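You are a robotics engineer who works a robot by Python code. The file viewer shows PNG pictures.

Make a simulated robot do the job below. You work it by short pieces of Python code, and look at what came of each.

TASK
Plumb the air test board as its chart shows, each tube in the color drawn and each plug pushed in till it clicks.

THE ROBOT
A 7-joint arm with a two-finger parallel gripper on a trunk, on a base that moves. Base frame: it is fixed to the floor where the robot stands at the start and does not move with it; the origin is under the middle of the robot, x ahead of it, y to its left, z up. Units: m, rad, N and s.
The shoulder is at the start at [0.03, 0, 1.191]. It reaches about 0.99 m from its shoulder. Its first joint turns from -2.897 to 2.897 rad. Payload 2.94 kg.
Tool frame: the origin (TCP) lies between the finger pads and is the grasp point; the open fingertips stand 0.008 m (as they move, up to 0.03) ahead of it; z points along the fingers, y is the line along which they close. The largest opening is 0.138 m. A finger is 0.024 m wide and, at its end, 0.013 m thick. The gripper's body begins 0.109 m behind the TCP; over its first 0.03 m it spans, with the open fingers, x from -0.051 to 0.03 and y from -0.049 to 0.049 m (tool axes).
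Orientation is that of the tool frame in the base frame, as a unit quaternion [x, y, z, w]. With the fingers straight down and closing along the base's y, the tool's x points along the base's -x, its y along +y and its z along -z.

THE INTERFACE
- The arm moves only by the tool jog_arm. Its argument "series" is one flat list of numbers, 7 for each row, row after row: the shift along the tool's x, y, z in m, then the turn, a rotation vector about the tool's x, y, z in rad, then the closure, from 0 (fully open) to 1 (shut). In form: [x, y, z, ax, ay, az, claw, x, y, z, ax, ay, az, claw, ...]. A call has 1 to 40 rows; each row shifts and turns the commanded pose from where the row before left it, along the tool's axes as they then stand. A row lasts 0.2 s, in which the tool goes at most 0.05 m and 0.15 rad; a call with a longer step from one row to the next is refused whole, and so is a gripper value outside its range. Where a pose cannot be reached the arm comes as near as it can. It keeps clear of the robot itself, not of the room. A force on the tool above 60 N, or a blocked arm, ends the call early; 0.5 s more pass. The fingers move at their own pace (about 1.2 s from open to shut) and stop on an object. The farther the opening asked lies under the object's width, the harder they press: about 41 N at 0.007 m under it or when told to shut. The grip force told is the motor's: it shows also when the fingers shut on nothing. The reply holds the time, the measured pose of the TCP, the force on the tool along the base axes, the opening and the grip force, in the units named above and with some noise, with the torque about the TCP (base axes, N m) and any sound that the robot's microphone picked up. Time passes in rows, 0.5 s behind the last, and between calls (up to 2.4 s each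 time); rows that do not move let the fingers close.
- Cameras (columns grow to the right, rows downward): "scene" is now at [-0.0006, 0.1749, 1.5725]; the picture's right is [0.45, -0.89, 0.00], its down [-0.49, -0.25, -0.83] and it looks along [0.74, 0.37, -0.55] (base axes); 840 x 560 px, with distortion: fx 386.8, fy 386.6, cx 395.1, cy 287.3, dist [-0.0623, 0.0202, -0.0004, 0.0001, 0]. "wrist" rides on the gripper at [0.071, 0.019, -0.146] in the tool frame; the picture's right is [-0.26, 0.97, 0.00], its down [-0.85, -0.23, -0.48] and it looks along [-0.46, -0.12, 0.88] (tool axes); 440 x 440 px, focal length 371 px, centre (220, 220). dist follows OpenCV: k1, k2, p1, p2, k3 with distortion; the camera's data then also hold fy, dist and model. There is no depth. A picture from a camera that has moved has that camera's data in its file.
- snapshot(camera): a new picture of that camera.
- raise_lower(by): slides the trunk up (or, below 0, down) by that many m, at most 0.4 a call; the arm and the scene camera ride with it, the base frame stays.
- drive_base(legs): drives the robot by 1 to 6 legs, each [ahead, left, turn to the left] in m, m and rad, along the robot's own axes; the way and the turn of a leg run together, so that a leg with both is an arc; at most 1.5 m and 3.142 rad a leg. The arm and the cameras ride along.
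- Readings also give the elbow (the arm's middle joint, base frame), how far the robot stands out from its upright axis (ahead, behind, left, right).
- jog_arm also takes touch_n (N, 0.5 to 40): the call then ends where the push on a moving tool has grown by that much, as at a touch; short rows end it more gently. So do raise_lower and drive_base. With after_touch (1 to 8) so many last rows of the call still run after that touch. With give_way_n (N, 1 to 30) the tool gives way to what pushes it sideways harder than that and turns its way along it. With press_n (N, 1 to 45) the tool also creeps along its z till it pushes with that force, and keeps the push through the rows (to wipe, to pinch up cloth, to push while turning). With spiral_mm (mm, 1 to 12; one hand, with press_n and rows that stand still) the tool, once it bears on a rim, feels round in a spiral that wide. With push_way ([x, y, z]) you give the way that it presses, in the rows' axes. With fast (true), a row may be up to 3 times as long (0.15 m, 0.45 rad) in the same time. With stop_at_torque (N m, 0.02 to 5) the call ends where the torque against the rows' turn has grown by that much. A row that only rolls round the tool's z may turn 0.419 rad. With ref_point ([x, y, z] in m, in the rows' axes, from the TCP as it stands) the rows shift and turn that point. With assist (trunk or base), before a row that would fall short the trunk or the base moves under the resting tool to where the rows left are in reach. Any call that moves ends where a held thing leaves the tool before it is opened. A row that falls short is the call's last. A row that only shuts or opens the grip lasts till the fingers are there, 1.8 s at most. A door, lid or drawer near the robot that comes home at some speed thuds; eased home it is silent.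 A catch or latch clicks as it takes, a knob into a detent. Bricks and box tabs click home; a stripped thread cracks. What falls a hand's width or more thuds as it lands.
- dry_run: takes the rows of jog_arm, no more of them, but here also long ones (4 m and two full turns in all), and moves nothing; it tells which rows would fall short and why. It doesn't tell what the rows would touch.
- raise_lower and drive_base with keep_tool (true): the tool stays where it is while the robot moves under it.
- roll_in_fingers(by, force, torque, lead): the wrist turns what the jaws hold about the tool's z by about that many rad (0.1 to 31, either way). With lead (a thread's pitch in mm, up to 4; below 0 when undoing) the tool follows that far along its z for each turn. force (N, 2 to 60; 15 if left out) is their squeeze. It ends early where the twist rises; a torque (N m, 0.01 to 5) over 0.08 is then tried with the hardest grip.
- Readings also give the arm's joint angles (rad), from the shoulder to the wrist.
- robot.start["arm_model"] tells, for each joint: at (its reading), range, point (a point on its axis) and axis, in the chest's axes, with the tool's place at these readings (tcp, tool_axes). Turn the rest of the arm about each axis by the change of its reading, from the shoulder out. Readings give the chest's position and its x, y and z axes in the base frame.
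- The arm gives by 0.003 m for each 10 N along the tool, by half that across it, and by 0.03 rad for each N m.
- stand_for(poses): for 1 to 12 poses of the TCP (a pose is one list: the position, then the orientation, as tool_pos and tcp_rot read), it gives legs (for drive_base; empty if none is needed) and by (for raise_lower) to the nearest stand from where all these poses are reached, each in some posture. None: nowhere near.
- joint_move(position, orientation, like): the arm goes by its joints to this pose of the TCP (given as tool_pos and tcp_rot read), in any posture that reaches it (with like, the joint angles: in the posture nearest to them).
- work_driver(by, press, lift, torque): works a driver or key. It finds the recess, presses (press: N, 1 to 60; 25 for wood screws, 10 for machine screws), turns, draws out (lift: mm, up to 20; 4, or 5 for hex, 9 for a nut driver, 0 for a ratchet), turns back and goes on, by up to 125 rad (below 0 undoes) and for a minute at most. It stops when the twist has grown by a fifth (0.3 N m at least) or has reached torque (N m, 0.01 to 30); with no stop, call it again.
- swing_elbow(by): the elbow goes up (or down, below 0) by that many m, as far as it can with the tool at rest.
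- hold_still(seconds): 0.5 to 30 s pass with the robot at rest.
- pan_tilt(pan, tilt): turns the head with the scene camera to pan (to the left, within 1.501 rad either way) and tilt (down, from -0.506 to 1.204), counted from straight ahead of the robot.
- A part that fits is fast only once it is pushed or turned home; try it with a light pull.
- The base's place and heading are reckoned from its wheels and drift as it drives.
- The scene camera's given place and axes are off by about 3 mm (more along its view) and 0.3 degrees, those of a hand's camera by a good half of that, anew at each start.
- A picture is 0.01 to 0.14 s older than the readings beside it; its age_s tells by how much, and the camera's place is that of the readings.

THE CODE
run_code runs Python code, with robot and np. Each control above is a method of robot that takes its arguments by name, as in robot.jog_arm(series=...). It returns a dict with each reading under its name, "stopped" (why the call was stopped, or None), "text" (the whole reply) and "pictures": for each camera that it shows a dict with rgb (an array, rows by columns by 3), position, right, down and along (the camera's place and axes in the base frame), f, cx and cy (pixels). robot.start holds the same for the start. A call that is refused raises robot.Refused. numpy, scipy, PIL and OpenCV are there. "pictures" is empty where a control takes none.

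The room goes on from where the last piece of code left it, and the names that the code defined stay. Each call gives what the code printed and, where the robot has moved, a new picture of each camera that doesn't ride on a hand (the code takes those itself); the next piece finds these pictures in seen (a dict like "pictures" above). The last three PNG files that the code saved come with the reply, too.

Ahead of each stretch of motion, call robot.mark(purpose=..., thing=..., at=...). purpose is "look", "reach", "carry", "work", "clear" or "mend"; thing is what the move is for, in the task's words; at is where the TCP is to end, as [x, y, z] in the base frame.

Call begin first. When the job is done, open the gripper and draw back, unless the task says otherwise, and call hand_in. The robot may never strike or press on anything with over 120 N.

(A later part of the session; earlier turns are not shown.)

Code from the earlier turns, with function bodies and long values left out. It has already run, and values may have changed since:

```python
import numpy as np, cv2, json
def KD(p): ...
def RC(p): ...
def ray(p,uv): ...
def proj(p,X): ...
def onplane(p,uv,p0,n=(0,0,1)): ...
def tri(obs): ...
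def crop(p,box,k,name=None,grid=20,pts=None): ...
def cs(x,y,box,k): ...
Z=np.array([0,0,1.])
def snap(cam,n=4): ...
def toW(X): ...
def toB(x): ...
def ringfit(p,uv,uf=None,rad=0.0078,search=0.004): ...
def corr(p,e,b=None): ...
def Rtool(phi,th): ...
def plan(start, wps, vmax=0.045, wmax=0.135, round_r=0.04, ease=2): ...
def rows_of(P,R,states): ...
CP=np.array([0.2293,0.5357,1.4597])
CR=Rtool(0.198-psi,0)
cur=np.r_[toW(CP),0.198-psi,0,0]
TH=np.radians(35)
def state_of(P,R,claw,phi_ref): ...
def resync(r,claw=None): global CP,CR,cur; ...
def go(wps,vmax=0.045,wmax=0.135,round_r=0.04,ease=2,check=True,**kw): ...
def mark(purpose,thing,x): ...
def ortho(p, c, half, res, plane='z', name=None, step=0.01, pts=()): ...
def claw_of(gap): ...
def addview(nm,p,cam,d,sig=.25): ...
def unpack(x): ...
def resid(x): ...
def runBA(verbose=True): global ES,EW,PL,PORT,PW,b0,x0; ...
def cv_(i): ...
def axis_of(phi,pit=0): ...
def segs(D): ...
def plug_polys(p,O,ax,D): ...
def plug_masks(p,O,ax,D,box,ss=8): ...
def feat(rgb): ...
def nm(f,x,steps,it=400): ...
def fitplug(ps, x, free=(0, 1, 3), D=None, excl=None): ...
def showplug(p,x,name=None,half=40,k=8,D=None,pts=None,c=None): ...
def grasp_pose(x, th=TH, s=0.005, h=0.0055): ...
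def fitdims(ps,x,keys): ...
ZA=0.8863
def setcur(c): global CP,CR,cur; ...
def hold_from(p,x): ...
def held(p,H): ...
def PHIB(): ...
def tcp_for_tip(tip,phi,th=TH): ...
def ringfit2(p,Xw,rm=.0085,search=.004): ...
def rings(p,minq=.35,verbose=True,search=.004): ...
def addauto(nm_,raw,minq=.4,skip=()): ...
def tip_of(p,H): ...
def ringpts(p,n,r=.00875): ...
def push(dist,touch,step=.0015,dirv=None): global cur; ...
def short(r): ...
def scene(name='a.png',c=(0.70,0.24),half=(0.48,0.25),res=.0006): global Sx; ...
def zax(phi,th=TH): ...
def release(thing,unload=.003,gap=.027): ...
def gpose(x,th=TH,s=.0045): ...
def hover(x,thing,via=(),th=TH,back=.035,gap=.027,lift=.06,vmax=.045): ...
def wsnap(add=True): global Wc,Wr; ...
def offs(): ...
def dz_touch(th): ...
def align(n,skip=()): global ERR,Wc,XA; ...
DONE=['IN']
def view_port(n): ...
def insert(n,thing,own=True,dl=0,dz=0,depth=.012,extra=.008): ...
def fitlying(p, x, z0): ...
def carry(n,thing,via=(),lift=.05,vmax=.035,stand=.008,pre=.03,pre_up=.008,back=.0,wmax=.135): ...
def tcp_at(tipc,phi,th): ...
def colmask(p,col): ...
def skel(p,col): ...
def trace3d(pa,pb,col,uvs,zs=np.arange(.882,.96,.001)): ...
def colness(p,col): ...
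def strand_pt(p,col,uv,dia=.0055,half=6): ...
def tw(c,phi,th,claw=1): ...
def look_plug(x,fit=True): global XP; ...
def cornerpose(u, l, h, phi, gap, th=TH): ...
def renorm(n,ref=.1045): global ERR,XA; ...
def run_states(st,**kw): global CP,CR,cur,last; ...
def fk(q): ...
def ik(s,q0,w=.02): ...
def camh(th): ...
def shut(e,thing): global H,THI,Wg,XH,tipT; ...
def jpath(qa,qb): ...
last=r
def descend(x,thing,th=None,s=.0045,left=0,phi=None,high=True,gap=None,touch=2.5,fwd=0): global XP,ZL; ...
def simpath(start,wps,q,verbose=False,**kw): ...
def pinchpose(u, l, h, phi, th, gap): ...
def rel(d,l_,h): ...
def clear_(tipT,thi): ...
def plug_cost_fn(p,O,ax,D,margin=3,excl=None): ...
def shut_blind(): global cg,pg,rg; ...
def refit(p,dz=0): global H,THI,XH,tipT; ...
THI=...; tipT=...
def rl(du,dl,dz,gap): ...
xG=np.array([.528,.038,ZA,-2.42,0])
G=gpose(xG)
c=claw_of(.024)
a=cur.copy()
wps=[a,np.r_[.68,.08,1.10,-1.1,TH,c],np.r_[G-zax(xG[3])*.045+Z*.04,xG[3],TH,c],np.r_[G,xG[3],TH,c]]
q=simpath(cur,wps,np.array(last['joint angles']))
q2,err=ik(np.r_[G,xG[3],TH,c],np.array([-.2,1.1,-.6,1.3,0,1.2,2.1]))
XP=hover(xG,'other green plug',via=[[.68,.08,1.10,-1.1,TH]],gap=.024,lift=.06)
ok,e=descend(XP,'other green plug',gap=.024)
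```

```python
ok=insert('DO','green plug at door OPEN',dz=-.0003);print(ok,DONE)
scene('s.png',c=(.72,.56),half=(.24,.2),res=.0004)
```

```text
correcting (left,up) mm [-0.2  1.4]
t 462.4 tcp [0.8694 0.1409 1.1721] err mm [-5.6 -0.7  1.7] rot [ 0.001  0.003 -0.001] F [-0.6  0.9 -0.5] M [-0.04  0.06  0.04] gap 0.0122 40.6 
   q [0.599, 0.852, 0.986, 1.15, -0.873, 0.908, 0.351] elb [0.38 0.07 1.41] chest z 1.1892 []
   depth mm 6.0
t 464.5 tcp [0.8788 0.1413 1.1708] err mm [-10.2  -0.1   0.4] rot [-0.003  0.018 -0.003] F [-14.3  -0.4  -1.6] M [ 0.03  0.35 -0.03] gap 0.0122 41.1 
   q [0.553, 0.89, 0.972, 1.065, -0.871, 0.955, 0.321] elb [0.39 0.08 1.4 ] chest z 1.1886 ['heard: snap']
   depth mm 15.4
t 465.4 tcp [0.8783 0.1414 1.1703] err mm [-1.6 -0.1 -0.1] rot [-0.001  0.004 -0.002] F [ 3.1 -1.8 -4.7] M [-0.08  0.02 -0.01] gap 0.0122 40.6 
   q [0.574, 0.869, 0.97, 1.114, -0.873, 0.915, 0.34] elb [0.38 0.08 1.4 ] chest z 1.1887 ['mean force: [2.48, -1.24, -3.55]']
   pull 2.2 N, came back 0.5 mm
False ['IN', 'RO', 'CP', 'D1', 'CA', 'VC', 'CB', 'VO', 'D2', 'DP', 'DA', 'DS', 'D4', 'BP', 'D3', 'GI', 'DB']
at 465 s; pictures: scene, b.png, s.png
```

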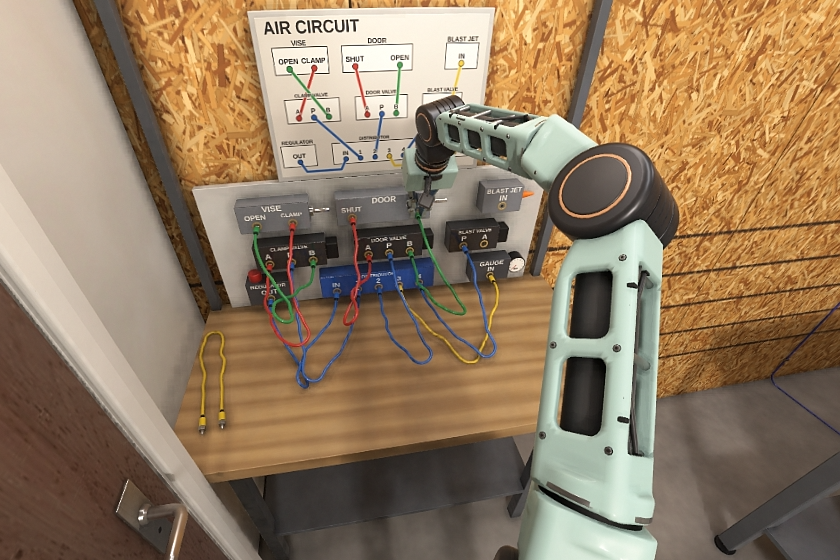

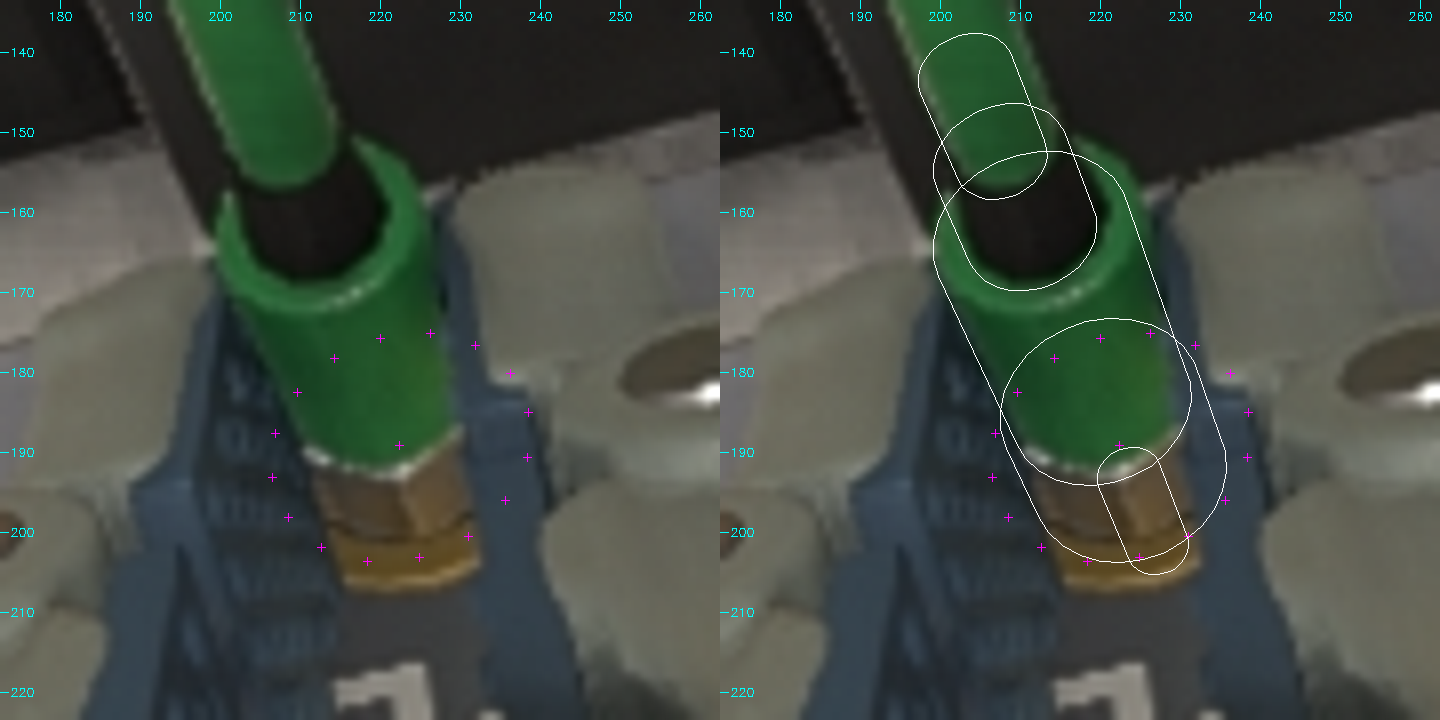

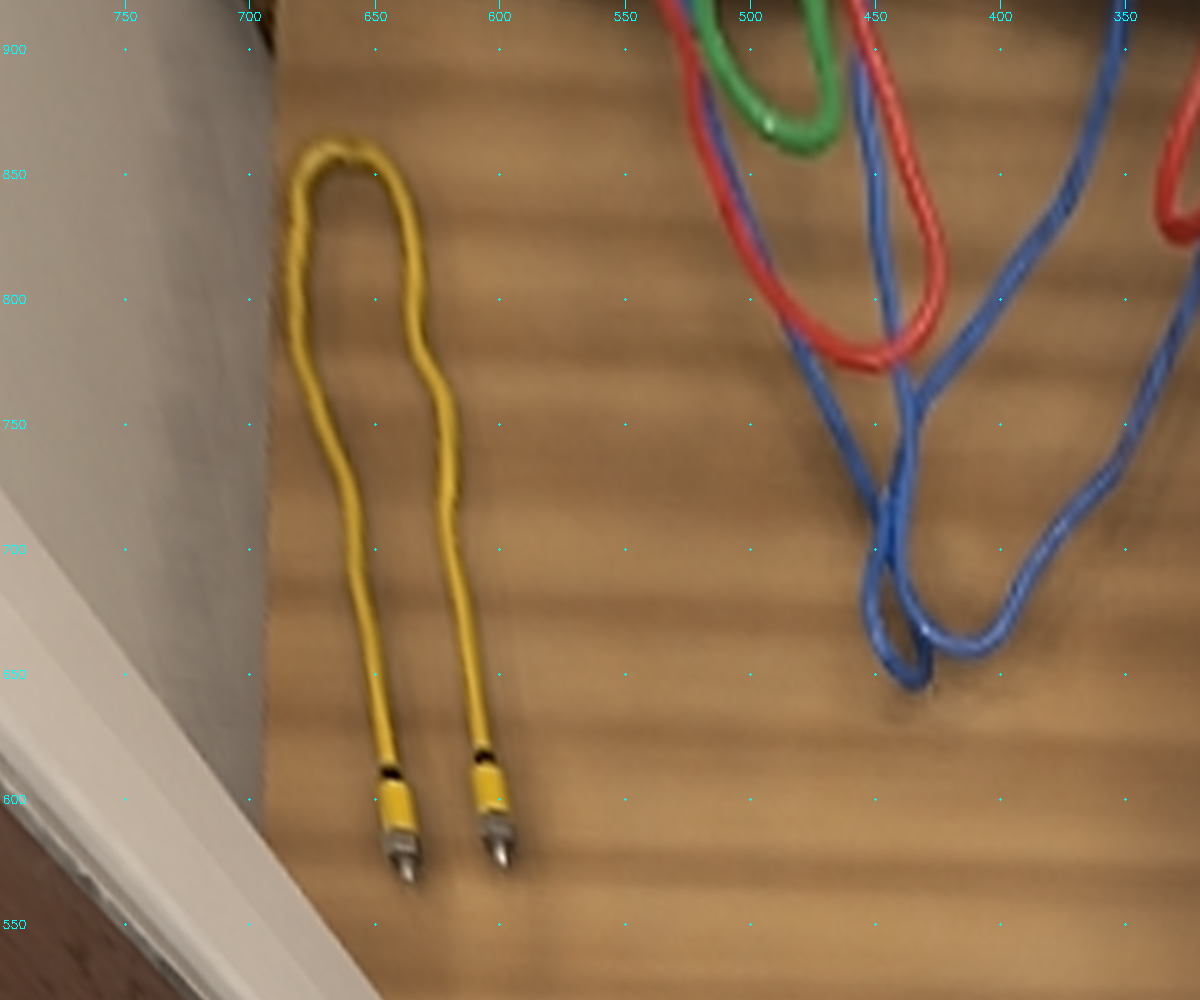

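```python
nb=axis_of(PHIB());P0=toW(np.array(last['tool_pos']))
a=cur.copy();a[:3]-=nb*.002;mark('work','light pull on green plug at door OPEN',a)
r=run_states(np.array([a,a,a]));F=toW(r.get('mean force',r['ft_force']))@nb;print('pull',F,'moved',(toW(np.array(r['tool_pos']))-P0)@nb)
if F>3: DONE.append('DO')
print('shoulder',fk(np.array(last['joint angles']))[2][:3].round(3))
rng=np.random.default_rng(0)
for thd in (22,25,28,31):
  for ph in (-2.98,-2.8,-2.65):
    th=np.radians(thd);s=np.r_[gpose(np.array([.614,.6055,ZA,ph,0]),th),ph,th,0];sol=[]
    for q3 in (-1.2,-.6,0,.6,1.2):
      for q7 in (2.5,-2.5):
        q,err=ik(s,np.array([-.6+.3*q3,1.3,q3,.6,0,1.6,q7]))
        if err<.01: sol.append(q)
    print(thd,ph,len(sol))
    for q in sol: print('     ',q.round(2),'elbow',fk(q)[2][3].round(2),'wrist',fk(q)[2][5].round(3))
```

```text
t 466.1 tcp [0.8793 0.1403 1.1701] err mm [ 1.4 -1.2 -0.3] rot [ 0.001 -0.007  0.001] F [ 8.8 -1.6 -3.6] M [-0.06 -0.11 -0.04] gap 0.0122 40.9 
   q [0.592, 0.871, 0.998, 1.129, -0.899, 0.909, 0.358] elb [0.38 0.07 1.41] chest z 1.1879 ['mean force: [9.16, -0.45, -3.91]']
pull 8.897568310022756 moved 0.0010214950415286252
shoulder [[0.128 0.214 1.051]
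 [0.128 0.214 1.191]
 [0.196 0.167 1.261]]
22 -2.98 5
      [-0.71  1.46 -0.53  0.35  0.67  1.74 -2.78] elbow [0.42 0.43 1.2 ] wrist [0.71  0.621 1.164]
      [-0.66  1.44 -0.22  0.35  0.37  1.71 -2.74] elbow [0.42 0.43 1.2 ] wrist [0.71  0.621 1.164]
      [-0.61  1.44  0.1   0.35  0.07  1.7  -2.68] elbow [0.43 0.42 1.21] wrist [0.71  0.621 1.164]
      [-0.56  1.45  0.41  0.35 -0.23  1.7  -2.63] elbow [0.43 0.41 1.2 ] wrist [0.71  0.621 1.164]
      [-0.51  1.48  0.72  0.35 -0.52  1.72 -2.58] elbow [0.43 0.41 1.2 ] wrist [0.71  0.621 1.164]
22 -2.8 0
22 -2.65 0
25 -2.98 0
25 -2.8 0
25 -2.65 0
28 -2.98 0
28 -2.8 0
28 -2.65 0
31 -2.98 0
31 -2.8 0
31 -2.65 0
at 466 s; pictures: scene
```

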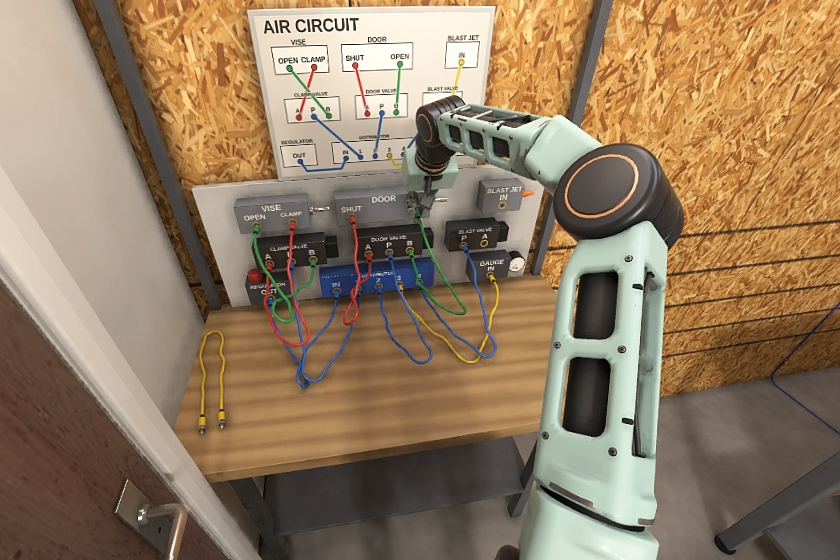

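```python
th1=np.radians(22);x1=np.array([.614,.6055,ZA,3.305,0]);G=gpose(x1,th1,s=.001);c=claw_of(.024)
a=cur.copy();a[:3]-=zax(a[3],a[4])*.05;a[5]=c
W1=[a,np.r_[.66,.22,1.20,.9,.5,c],np.r_[.555,.43,1.12,2.25,th1,c],np.r_[.585,.58,1.01,3.15,th1,c],np.r_[G+[-.004,0,.032],x1[3],th1,c]]
q=np.array(last['joint angles']);st=plan(cur,W1+[np.r_[G-Z*.004,x1[3],th1,c]])
for s in st:
    q,err=ik(s,q);p=fk(q)[2]
    print(s[:5].round(2),'err %.3f'%err,q.round(2),'elbow',p[3].round(2),'wrist',p[5].round(2))
print(robot.dry_run(series=rows_of(CP,CR,st))['text'],offs(),last['stands out'])
```

```text
[ 0.87  0.14  1.18 -0.02  0.58] err 0.000 [ 0.6   0.85  1.01  1.14 -0.89  0.93  0.35] elbow [0.38 0.07 1.41] wrist [0.72 0.14 1.41]
[0.85 0.14 1.2  0.   0.58] err 0.000 [ 0.66  0.8   1.05  1.19 -0.85  0.94  0.33] elbow [0.36 0.07 1.43] wrist [0.7  0.14 1.43]
[0.82 0.15 1.21 0.14 0.57] err 0.000 [ 0.78  0.76  1.16  1.31 -0.8   0.93  0.21] elbow [0.33 0.05 1.44] wrist [0.67 0.14 1.44]
[0.79 0.17 1.21 0.27 0.56] err 0.000 [ 0.88  0.76  1.25  1.4  -0.76  0.93  0.08] elbow [0.31 0.04 1.45] wrist [0.65 0.13 1.44]
[0.76 0.18 1.21 0.4  0.54] err 0.000 [ 0.97  0.77  1.35  1.48 -0.72  0.94 -0.05] elbow [0.3  0.02 1.44] wrist [0.63 0.12 1.44]
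[0.74 0.19 1.2  0.53 0.53] err 0.000 [ 1.05  0.79  1.44  1.54 -0.7   0.97 -0.17] elbow [0.28 0.01 1.44] wrist [0.62 0.12 1.44]
[0.71 0.2  1.2  0.67 0.52] err 0.000 [ 1.11  0.81  1.51  1.6  -0.68  1.   -0.28] elbow [ 0.27 -0.01  1.44] wrist [0.6  0.12 1.44]
[0.68 0.21 1.2  0.8  0.51] err 0.000 [ 1.16  0.84  1.58  1.65 -0.66  1.05 -0.38] elbow [ 0.26 -0.02  1.43] wrist [0.59 0.12 1.44]
[0.66 0.23 1.2  0.93 0.5 ] err 0.000 [ 1.17  0.87  1.63  1.68 -0.65  1.09 -0.48] elbow [ 0.26 -0.03  1.42] wrist [0.58 0.12 1.44]
[0.65 0.25 1.19 1.06 0.49] err 0.000 [ 1.13  0.91  1.64  1.69 -0.65  1.13 -0.56] elbow [ 0.27 -0.03  1.42] wrist [0.59 0.13 1.43]
[0.64 0.27 1.18 1.2  0.47] err 0.000 [ 1.09  0.94  1.65  1.69 -0.66  1.17 -0.64] elbow [ 0.29 -0.03  1.41] wrist [0.59 0.15 1.42]
[0.63 0.29 1.17 1.33 0.46] err 0.000 [ 1.03  0.97  1.65  1.69 -0.66  1.21 -0.72] elbow [ 0.3  -0.02  1.4 ] wrist [0.6  0.17 1.42]
[0.62 0.31 1.17 1.46 0.45] err 0.000 [ 0.98  0.99  1.65  1.68 -0.67  1.25 -0.8 ] elbow [ 0.32 -0.02  1.39] wrist [0.6  0.19 1.41]
[0.61 0.33 1.16 1.6  0.44] err 0.000 [ 0.92  1.02  1.65  1.68 -0.68  1.29 -0.87] elbow [ 0.34 -0.01  1.38] wrist [0.61 0.21 1.4 ]
[0.6  0.35 1.15 1.73 0.43] err 0.000 [ 0.85  1.04  1.64  1.67 -0.69  1.32 -0.94] elbow [0.35 0.   1.38] wrist [0.61 0.24 1.4 ]
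[0.59 0.37 1.14 1.86 0.42] err 0.000 [ 0.78  1.06  1.64  1.66 -0.7   1.36 -1.02] elbow [0.37 0.01 1.37] wrist [0.62 0.26 1.39]
[0.57 0.39 1.14 1.99 0.41] err 0.000 [ 0.71  1.08  1.63  1.64 -0.72  1.39 -1.09] elbow [0.39 0.03 1.36] wrist [0.62 0.29 1.39]
[0.56 0.41 1.13 2.13 0.39] err 0.000 [ 0.64  1.1   1.62  1.63 -0.74  1.43 -1.16] elbow [0.4  0.05 1.36] wrist [0.62 0.32 1.38]
[0.56 0.43 1.12 2.26 0.39] err 0.000 [ 0.56  1.12  1.6   1.6  -0.76  1.46 -1.24] elbow [0.42 0.07 1.35] wrist [0.62 0.35 1.37]
[0.56 0.45 1.1  2.39 0.38] err 0.000 [ 0.46  1.16  1.58  1.53 -0.79  1.5  -1.34] elbow [0.44 0.09 1.33] wrist [0.63 0.38 1.35]
[0.56 0.48 1.09 2.53 0.38] err 0.000 [ 0.36  1.21  1.55  1.45 -0.82  1.54 -1.45] elbow [0.45 0.12 1.32] wrist [0.65 0.42 1.34]
[0.57 0.5  1.07 2.66 0.38] err 0.000 [ 0.25  1.25  1.52  1.36 -0.86  1.59 -1.57] elbow [0.47 0.16 1.3 ] wrist [0.66 0.45 1.32]
[0.57 0.52 1.05 2.79 0.38] err 0.000 [ 0.15  1.29  1.49  1.25 -0.9   1.64 -1.7 ] elbow [0.48 0.19 1.29] wrist [0.67 0.49 1.31]
[0.58 0.54 1.04 2.93 0.38] err 0.000 [ 0.04  1.32  1.47  1.13 -0.93  1.69 -1.83] elbow [0.48 0.23 1.28] wrist [0.68 0.52 1.29]
[0.58 0.57 1.02 3.06 0.38] err 0.000 [-0.08  1.36  1.44  0.98 -0.98  1.74 -1.99] elbow [0.48 0.27 1.26] wrist [0.68 0.56 1.27]
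[0.59 0.59 0.99 3.19 0.38] err 0.000 [-0.22  1.42  1.4   0.78 -1.03  1.79 -2.18] elbow [0.47 0.32 1.24] wrist [0.69 0.59 1.24]
[0.61 0.6  0.95 3.28 0.38] err 0.000 [-0.37  1.5   1.36  0.51 -1.09  1.82 -2.39] elbow [0.45 0.37 1.21] wrist [0.71 0.62 1.2 ]
[0.61 0.61 0.92 3.3  0.38] err 0.000 [-0.49  1.56  1.33  0.28 -1.12  1.83 -2.53] elbow [0.43 0.41 1.19] wrist [0.71 0.62 1.17]
[0.61 0.61 0.91 3.3  0.38] err 0.016 [-0.53  1.59  1.33  0.19 -1.13  1.83 -2.58] elbow [0.42 0.42 1.18] wrist [0.71 0.62 1.16]
every row is in reach [ 0.0014 -0.0012 -0.0003] [0.806, 0.283, 0.283, 0.283]
at 466 s; pictures: scene
```

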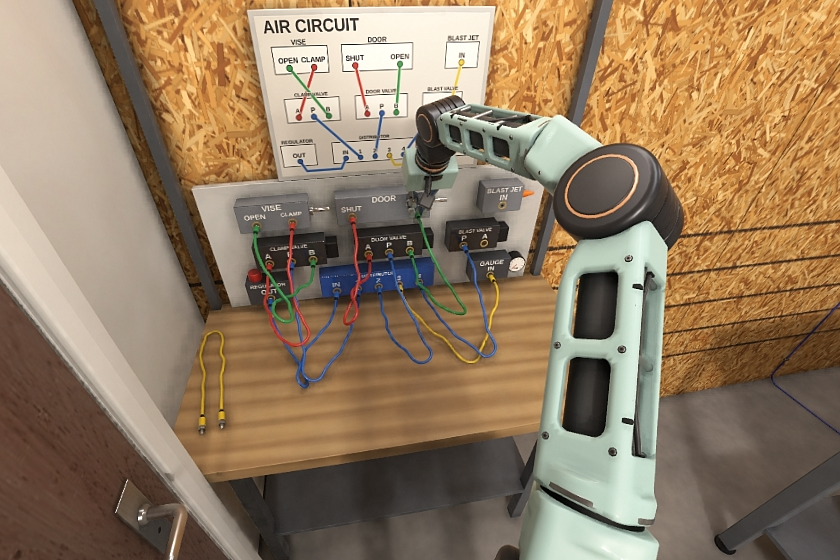

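```python
release('green plug at door OPEN',unload=.004,gap=.024)
th1=np.radians(21);G=gpose(np.array([.614,.6055,ZA,3.22,0]),th1,s=.001)
a=cur.copy();a[:3]-=zax(a[3],a[4])*.05
W1=[a,np.r_[.66,.22,1.20,.9,.5,c],np.r_[.555,.43,1.12,2.25,th1,c],np.r_[.59,.585,1.01,3.1,th1,c],np.r_[G+[0,0,.03],3.22,th1,c]]
mark('reach','plug of the last yellow tube',G);go(W1,vmax=.04,wmax=.13,ease=3)
XP=look_plug(x1);ortho(Wc,[.61,.62,ZA],(.075,.05),.0001,name='c.png')
```

```text
t 466.9 tcp [0.8778 0.1415 1.1719] err mm [-4.1  0.   1.5] rot [ 0.003  0.003 -0.001] F [ 0.6 -0.2  0.5] M [-0.   -0.02 -0.02] gap 0.024 0.0 
   q [0.579, 0.878, 0.998, 1.107, -0.894, 0.93, 0.347] elb [0.39 0.07 1.4 ] chest z 1.1873 []
t 473.8 tcp [0.6062 0.6044 0.9425] err mm [-6.3 -1.   1. ] rot [-0.002  0.003 -0.004] F [ 0.2 -0.  -0.5] M [-0.02 -0.02  0.01] gap 0.024 0.1 
   q [-0.346, 1.487, 1.316, 0.572, -1.04, 1.759, -2.314] elb [0.46 0.36 1.21] chest z 1.1889 []
plug [0.6096 0.6059 0.8863 3.315  0.0026] cost 0.32 moved mm [-4.4  0.4]
at 474 s; pictures: scene, b.png, a.png, c.png
```

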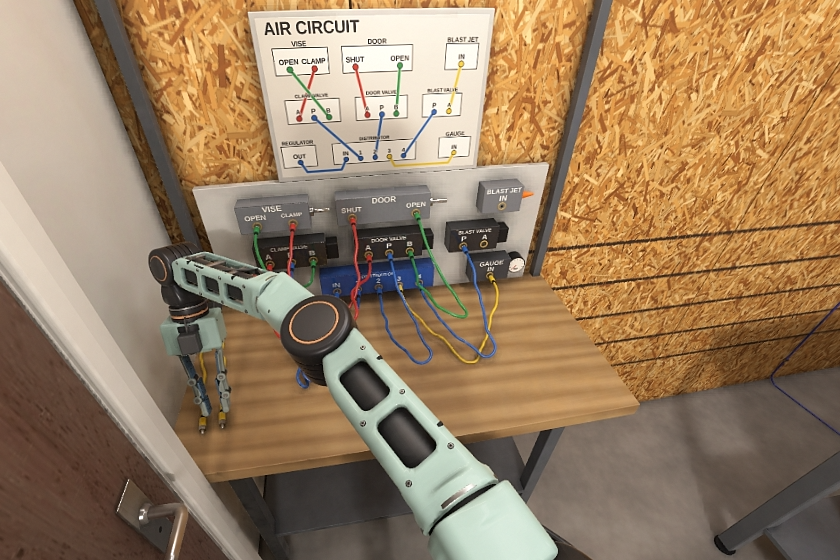

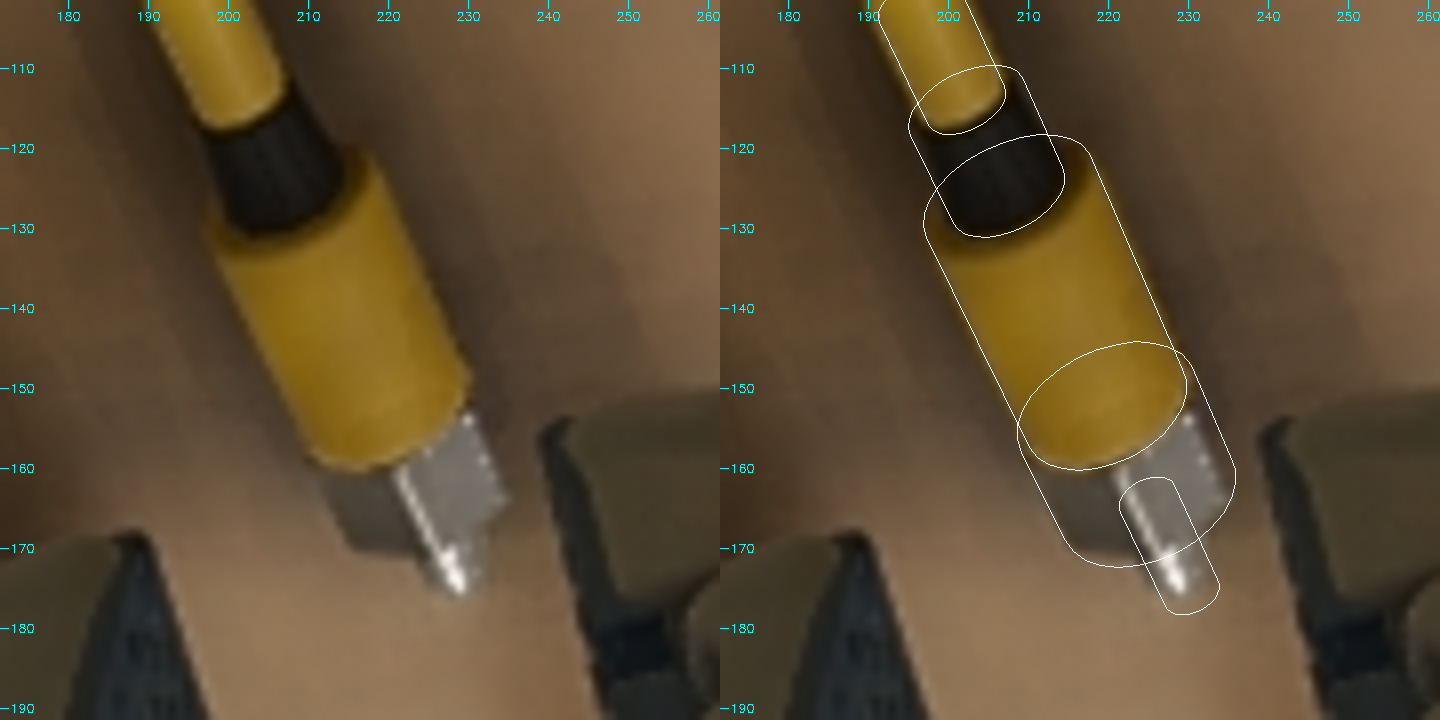

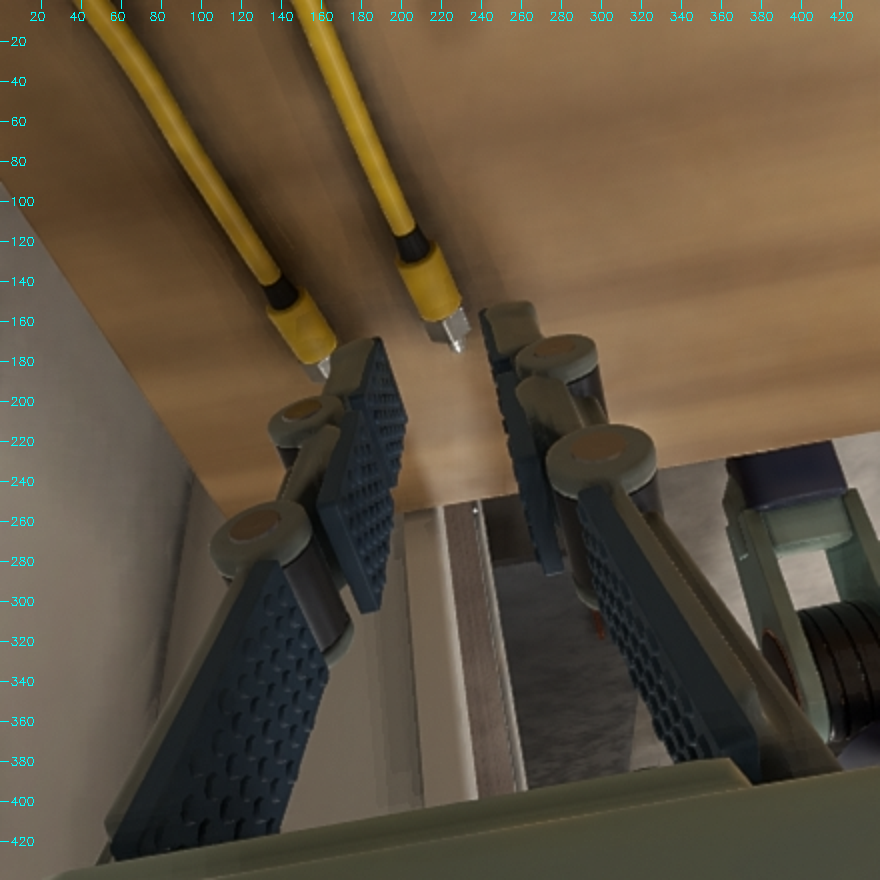

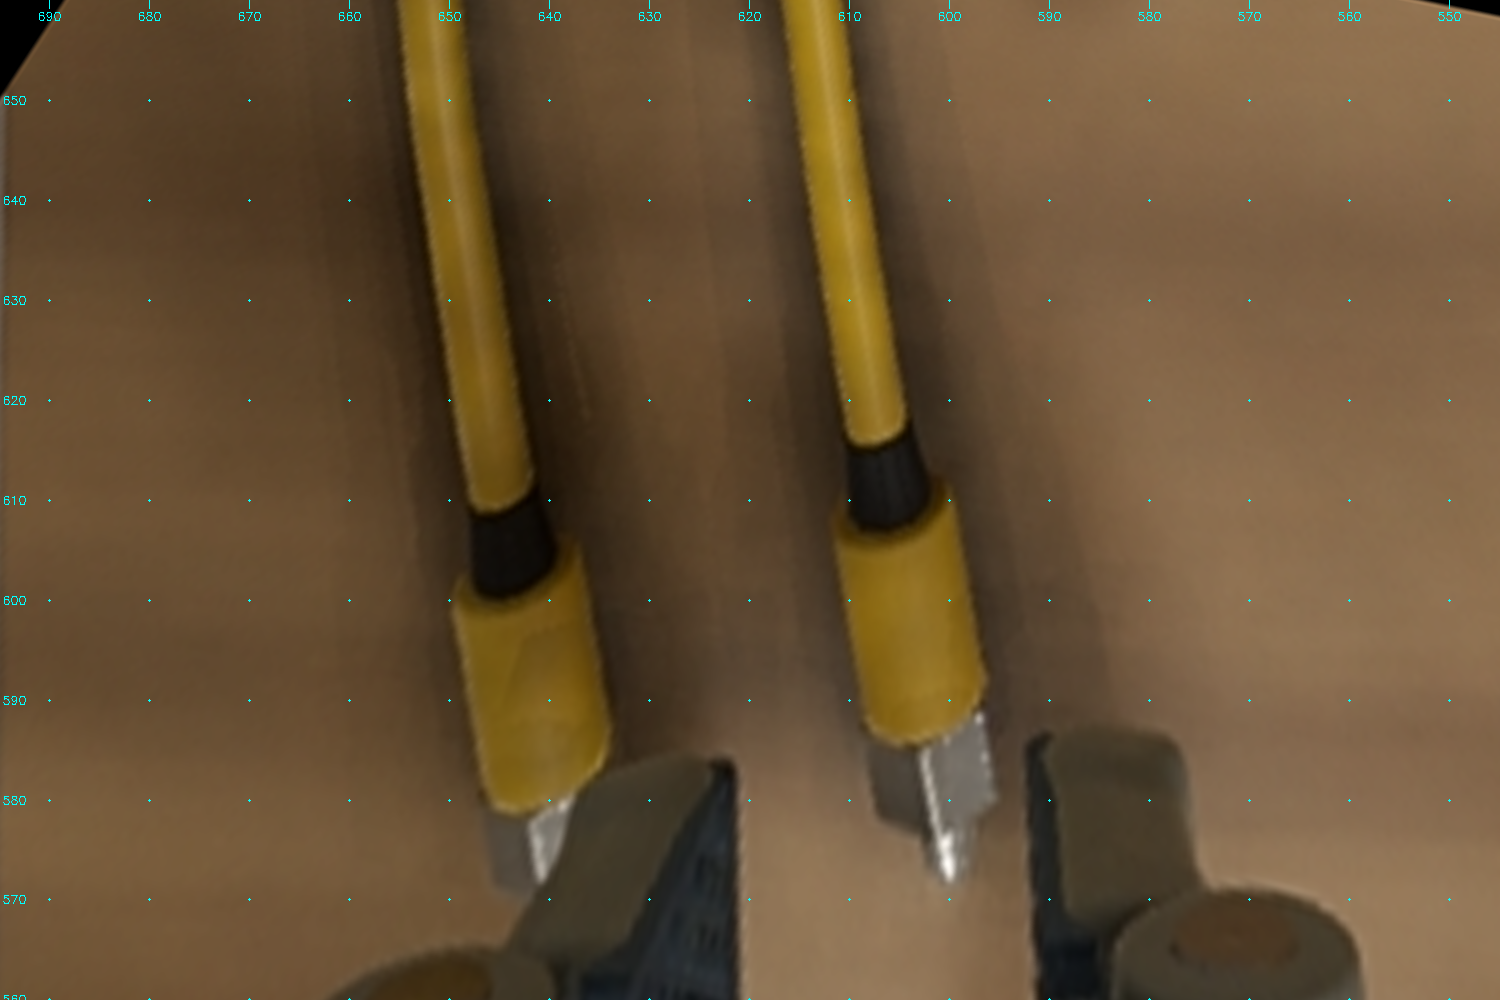

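```python
Gt=gpose(np.r_[XP[:3],3.26,0],th1,s=.001)-offs()
t=robot.dry_run(series=rows_of(CP,CR,plan(cur,[np.r_[Gt+[.004,0,.016],3.26,th1,c],np.r_[Gt-Z*.005,3.26,th1,c]],vmax=.005)))['text'];print(t)
if 'every row' in t:
    ok,e=descend(XP,'plug of the last yellow tube',s=.001,phi=3.26,gap=.024);print(ok,e)
    if ok: okg=shut(e,'plug of the last yellow tube');print(okg,THI,clear_(tipT,THI))
```

```text
every row is in reach
t 476.5 tcp [0.6096 0.6067 0.9133] err mm [-4.9  0.3  7.8] rot [ 0.002  0.    -0.002] F [0.2 0.5 0.9] M [ 0.03 -0.03 -0.02] gap 0.024 0.0 
   q [-0.4, 1.538, 1.283, 0.476, -1.054, 1.745, -2.407] elb [0.45 0.38 1.19] chest z 1.1888 ['stopped in row 11: the force on the tool changed by as much as was asked; the commanded pose now lies on the r']
   touch True plug axis z by touch 0.8879
   plug [0.6067 0.6048 0.8851 3.3285 0.0546] cost 0.59 want shift (along,left) mm [4.6 2. ] yaw diff 0.069
True [0.0046 0.002 ]
t 477.6 tcp [0.6063 0.604  0.9122] err mm [-5.4 -1.3 -0.4] rot [ 0.002  0.    -0.002] F [ 1.2 -0.4  0.1] M [ 0.01  0.02 -0.01] gap 0.0133 40.3 
   q [-0.361, 1.527, 1.285, 0.559, -1.049, 1.724, -2.37] elb [0.45 0.37 1.2 ] chest z 1.1888 ['mean force: [0.27, 0.1, -0.44]']
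   z by camera 0.8846, by touch 0.8851
   held [0.6073 0.6039 0.8846 3.26   0.0546] cost 0.77 free pitch 0.056 tip in tool [-0.0255  0.0003  0.0372]
True 0.3119023360572816 0.015034179504736832
at 478 s; pictures: scene, b.png, a.png, c.png
```

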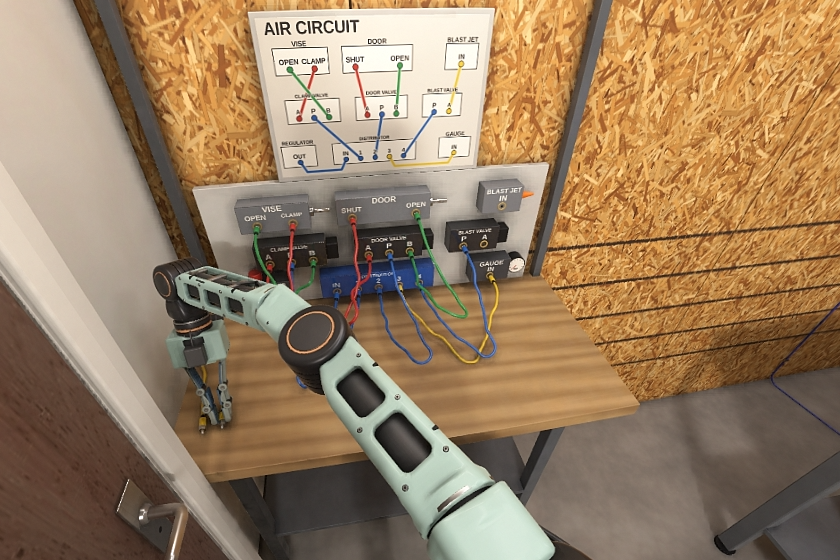

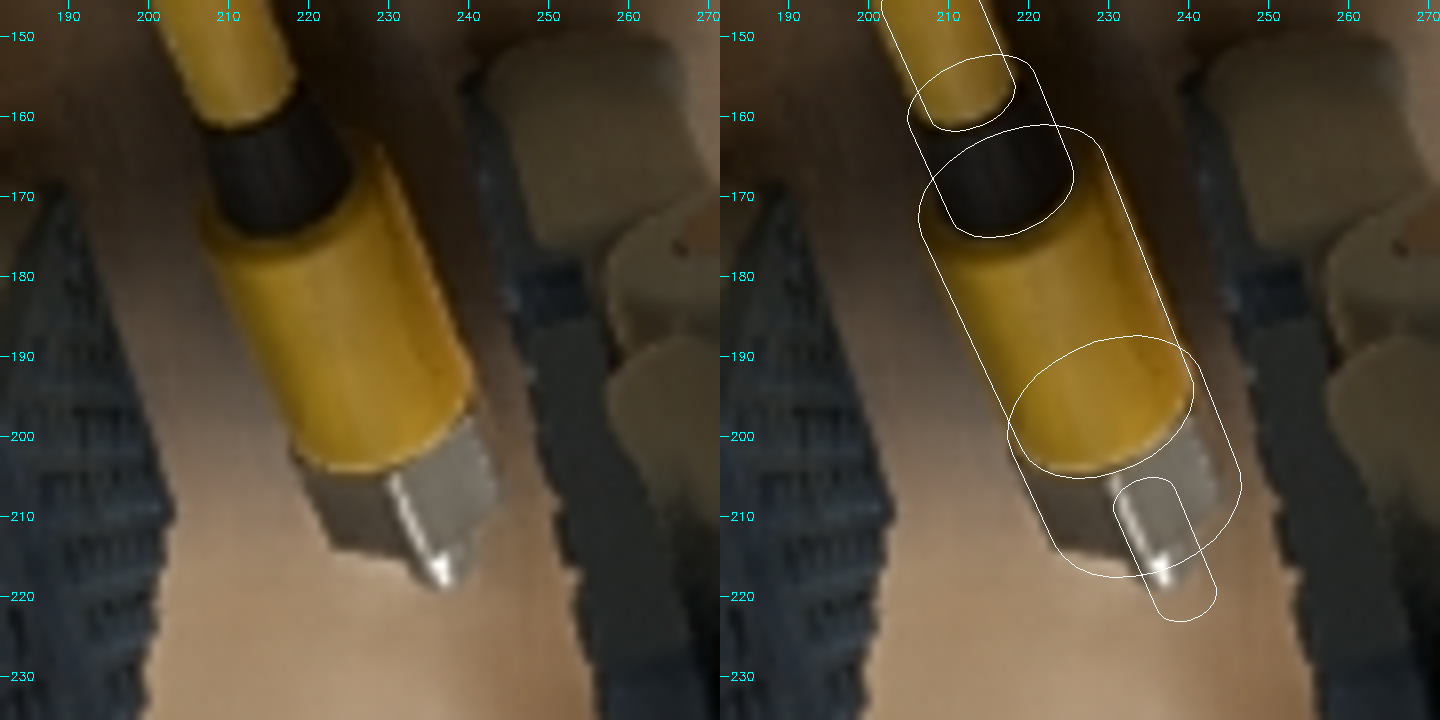

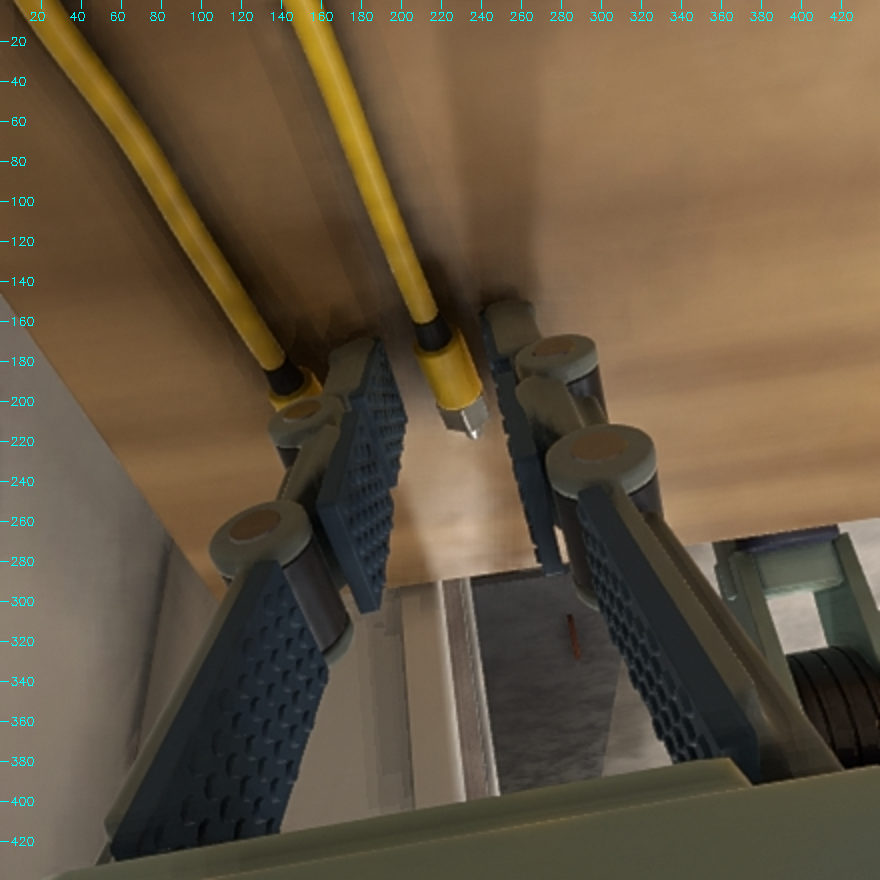

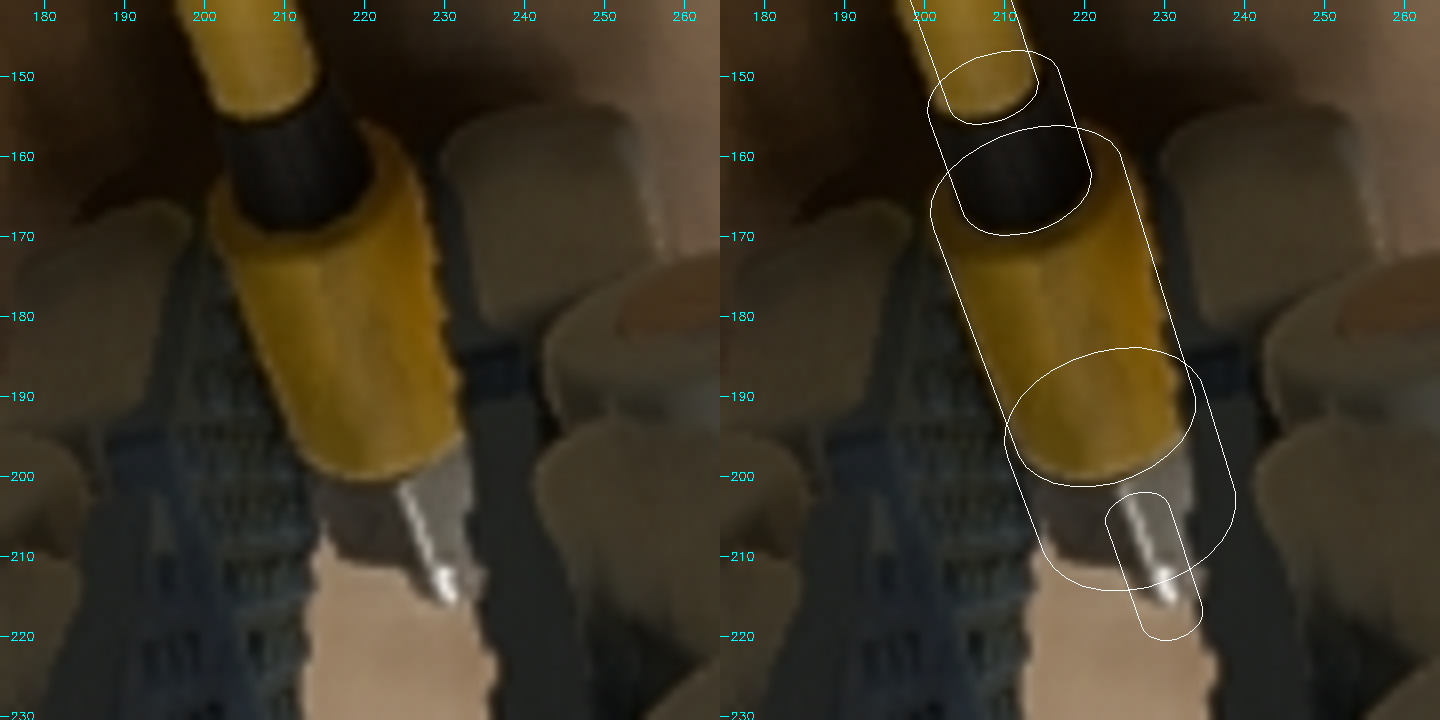

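```python
import inspect
XP[4]=0
pg=Wg; rg=last; cg=cur.copy()
refit(wsnap())
print(THI, last['tool_pos'], [k for k in last.keys()])
q0=np.array(last['joint_angles']) if 'joint_angles' in last else None
print(q0)
scene('s.png')
```

```text
z by camera 0.8846, before 0.8851
held [0.6074 0.6039 0.8846 3.26   0.    ] cost 0.76 free pitch 0.079 tip in tool [-0.0247  0.0003  0.0391] clear 0.015117972331306207
0.3665191429188092 [0.4656, 0.718, 0.9122] ['stopped', 'text', 'time', 'tool_pos', 'tcp_rot', 'ft_force', 'mean force', 'moment', 'finger_gap', 'finger_force', 'joint angles', 'elbow', "joints allow a turn about the tool's z of", 'trunk travel left (down, up)', 'robot x, y, heading', 'stands out', 'chest position', 'chest axes', 'head pan, tilt', 'pictures']
None
at 478 s; pictures: c.png, s.png
```

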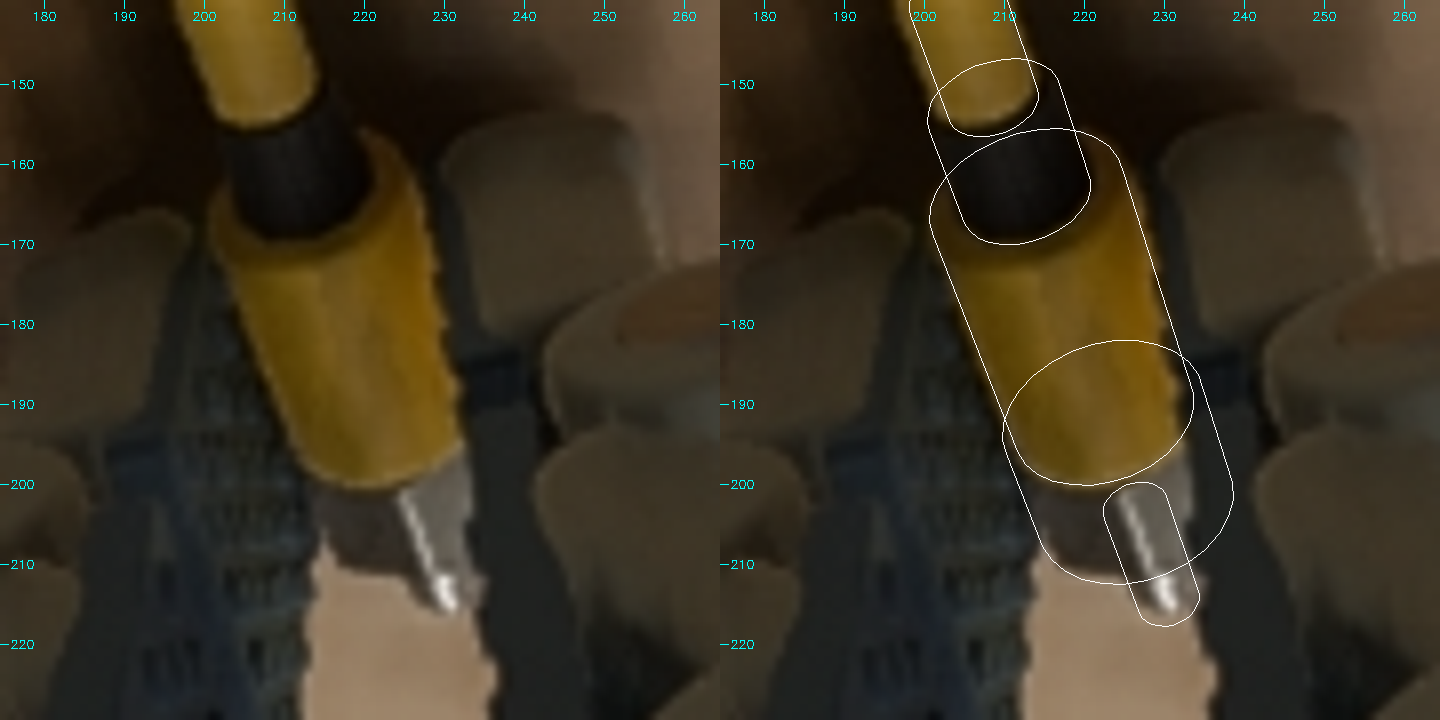

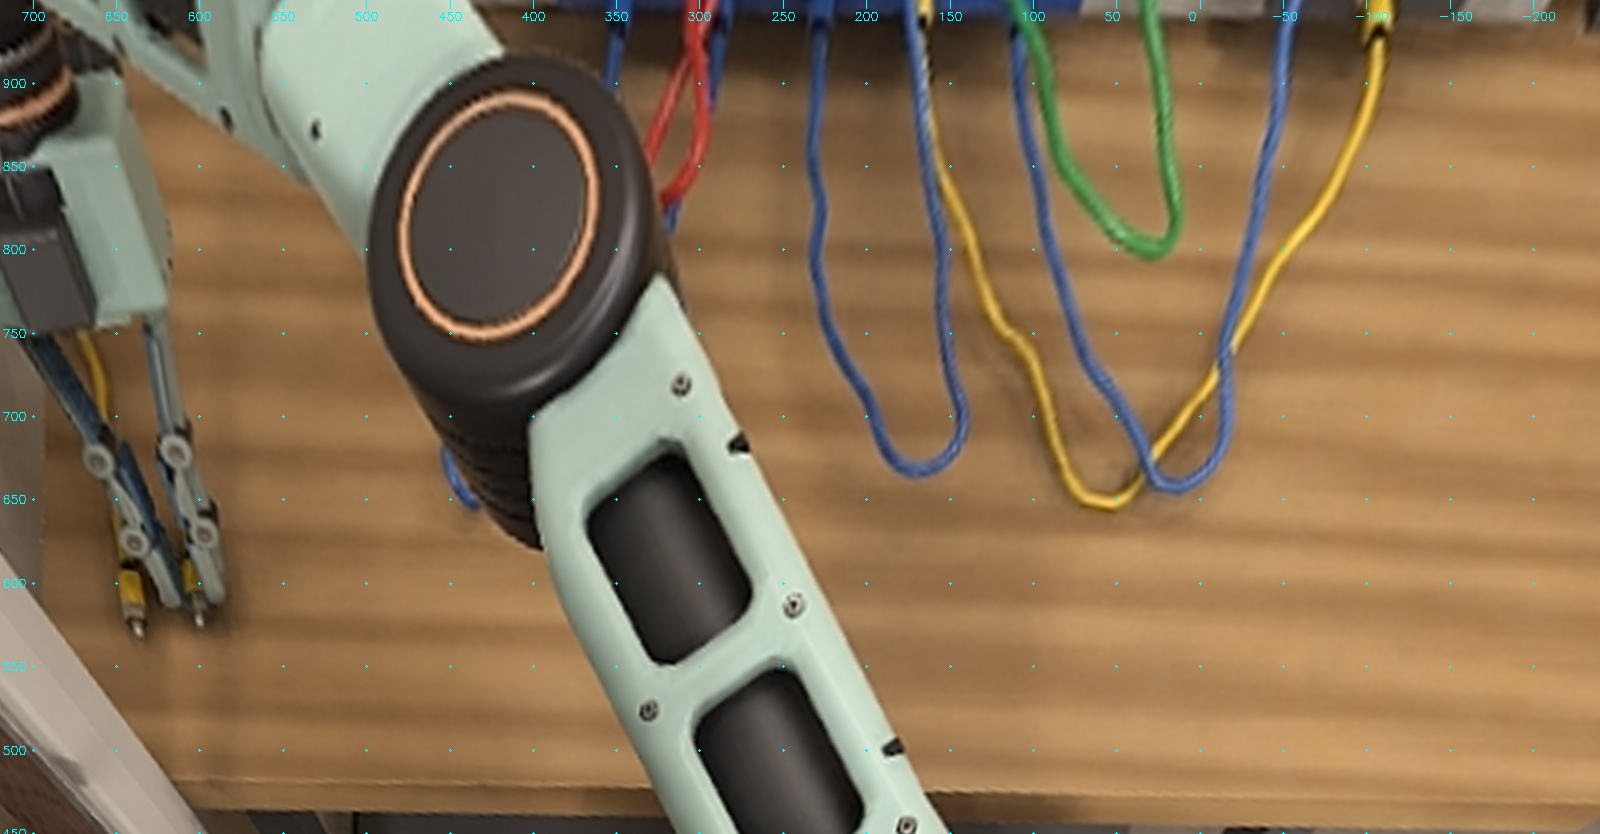

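```python
q0=np.array(last['joint angles'])
th=THI
wp1=[[.605,.60,1.02,3.24,th,1],[.575,.53,1.19,2.9,th,1],[.565,.32,1.20,2.2,th,1],[.57,.08,1.20,1.6,th,1]]
q1=simpath(cur,[np.array(w) for w in wp1],q0,vmax=.03,wmax=.1)
print(q1.round(2))
pb=PHIB();nb=axis_of(pb);T=tcp_for_tip(PW['BA']-nb*.008,pb,th)-offs();print(T,pb)
wp2=[[.66,.02,1.08,.9,th,1],np.r_[T-nb*.03+Z*.008,pb,th,1],np.r_[T,pb,th,1]]
q2=simpath(np.array(wp1[-1]),[np.array(w) for w in wp2],q1,vmax=.03,wmax=.1)
print(q2.round(2))
```

```text
rows 27 worst err 0.000 qmin [-0.39  0.94  1.28  0.48 -1.05  1.58 -2.4 ] qmax [ 1.33  1.52  1.67  1.58 -0.57  1.89 -1.37]
[ 1.33  0.95  1.64  1.5  -0.6   1.59 -1.37]
[ 0.8604 -0.0422  1.0673] -0.01626411621112602
 rows 19 worst err 0.000 qmin [ 0.63  0.96  0.96  0.63 -0.82  1.05 -1.35] qmax [ 1.33  1.19  1.62  1.53 -0.6   1.57 -0.08]
[ 0.63  1.19  0.96  0.63 -0.82  1.19 -0.13]
at 478 s; pictures: none, as the robot has not moved
```

```python
mark('carry','yellow tube plug to blast valve A',T)
r=go([np.array(w) for w in wp1],vmax=.03,wmax=.1,ease=3,round_r=.06)
print(r['stopped'],r['finger_gap'],r['ft_force'])
p=wsnap();crop(p,(0,0,440,440),2,'a.png')
scene('s.png')
from PIL import Image
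s=snap('scene',1) if False else robot.snapshot(camera='scene')['pictures']['scene']
Image.fromarray(s['rgb']).resize((1680,1120),Image.LANCZOS).save('f.png')
```

```text
t 483.6 tcp [0.5642 0.077  1.199 ] err mm [-5.8 -3.  -1. ] rot [-0.004  0.003  0.   ] F [-0.5  0.1 -0.9] M [0.06 0.03 0.  ] gap 0.0133 41.0 
   q [1.346, 0.944, 1.639, 1.515, -0.588, 1.595, -1.374] elb [ 0.22 -0.06  1.4 ] chest z 1.1894 []
None 0.0133 [-0.5, 0.0, -0.9]
at 485 s; pictures: scene, a.png, s.png, f.png
```

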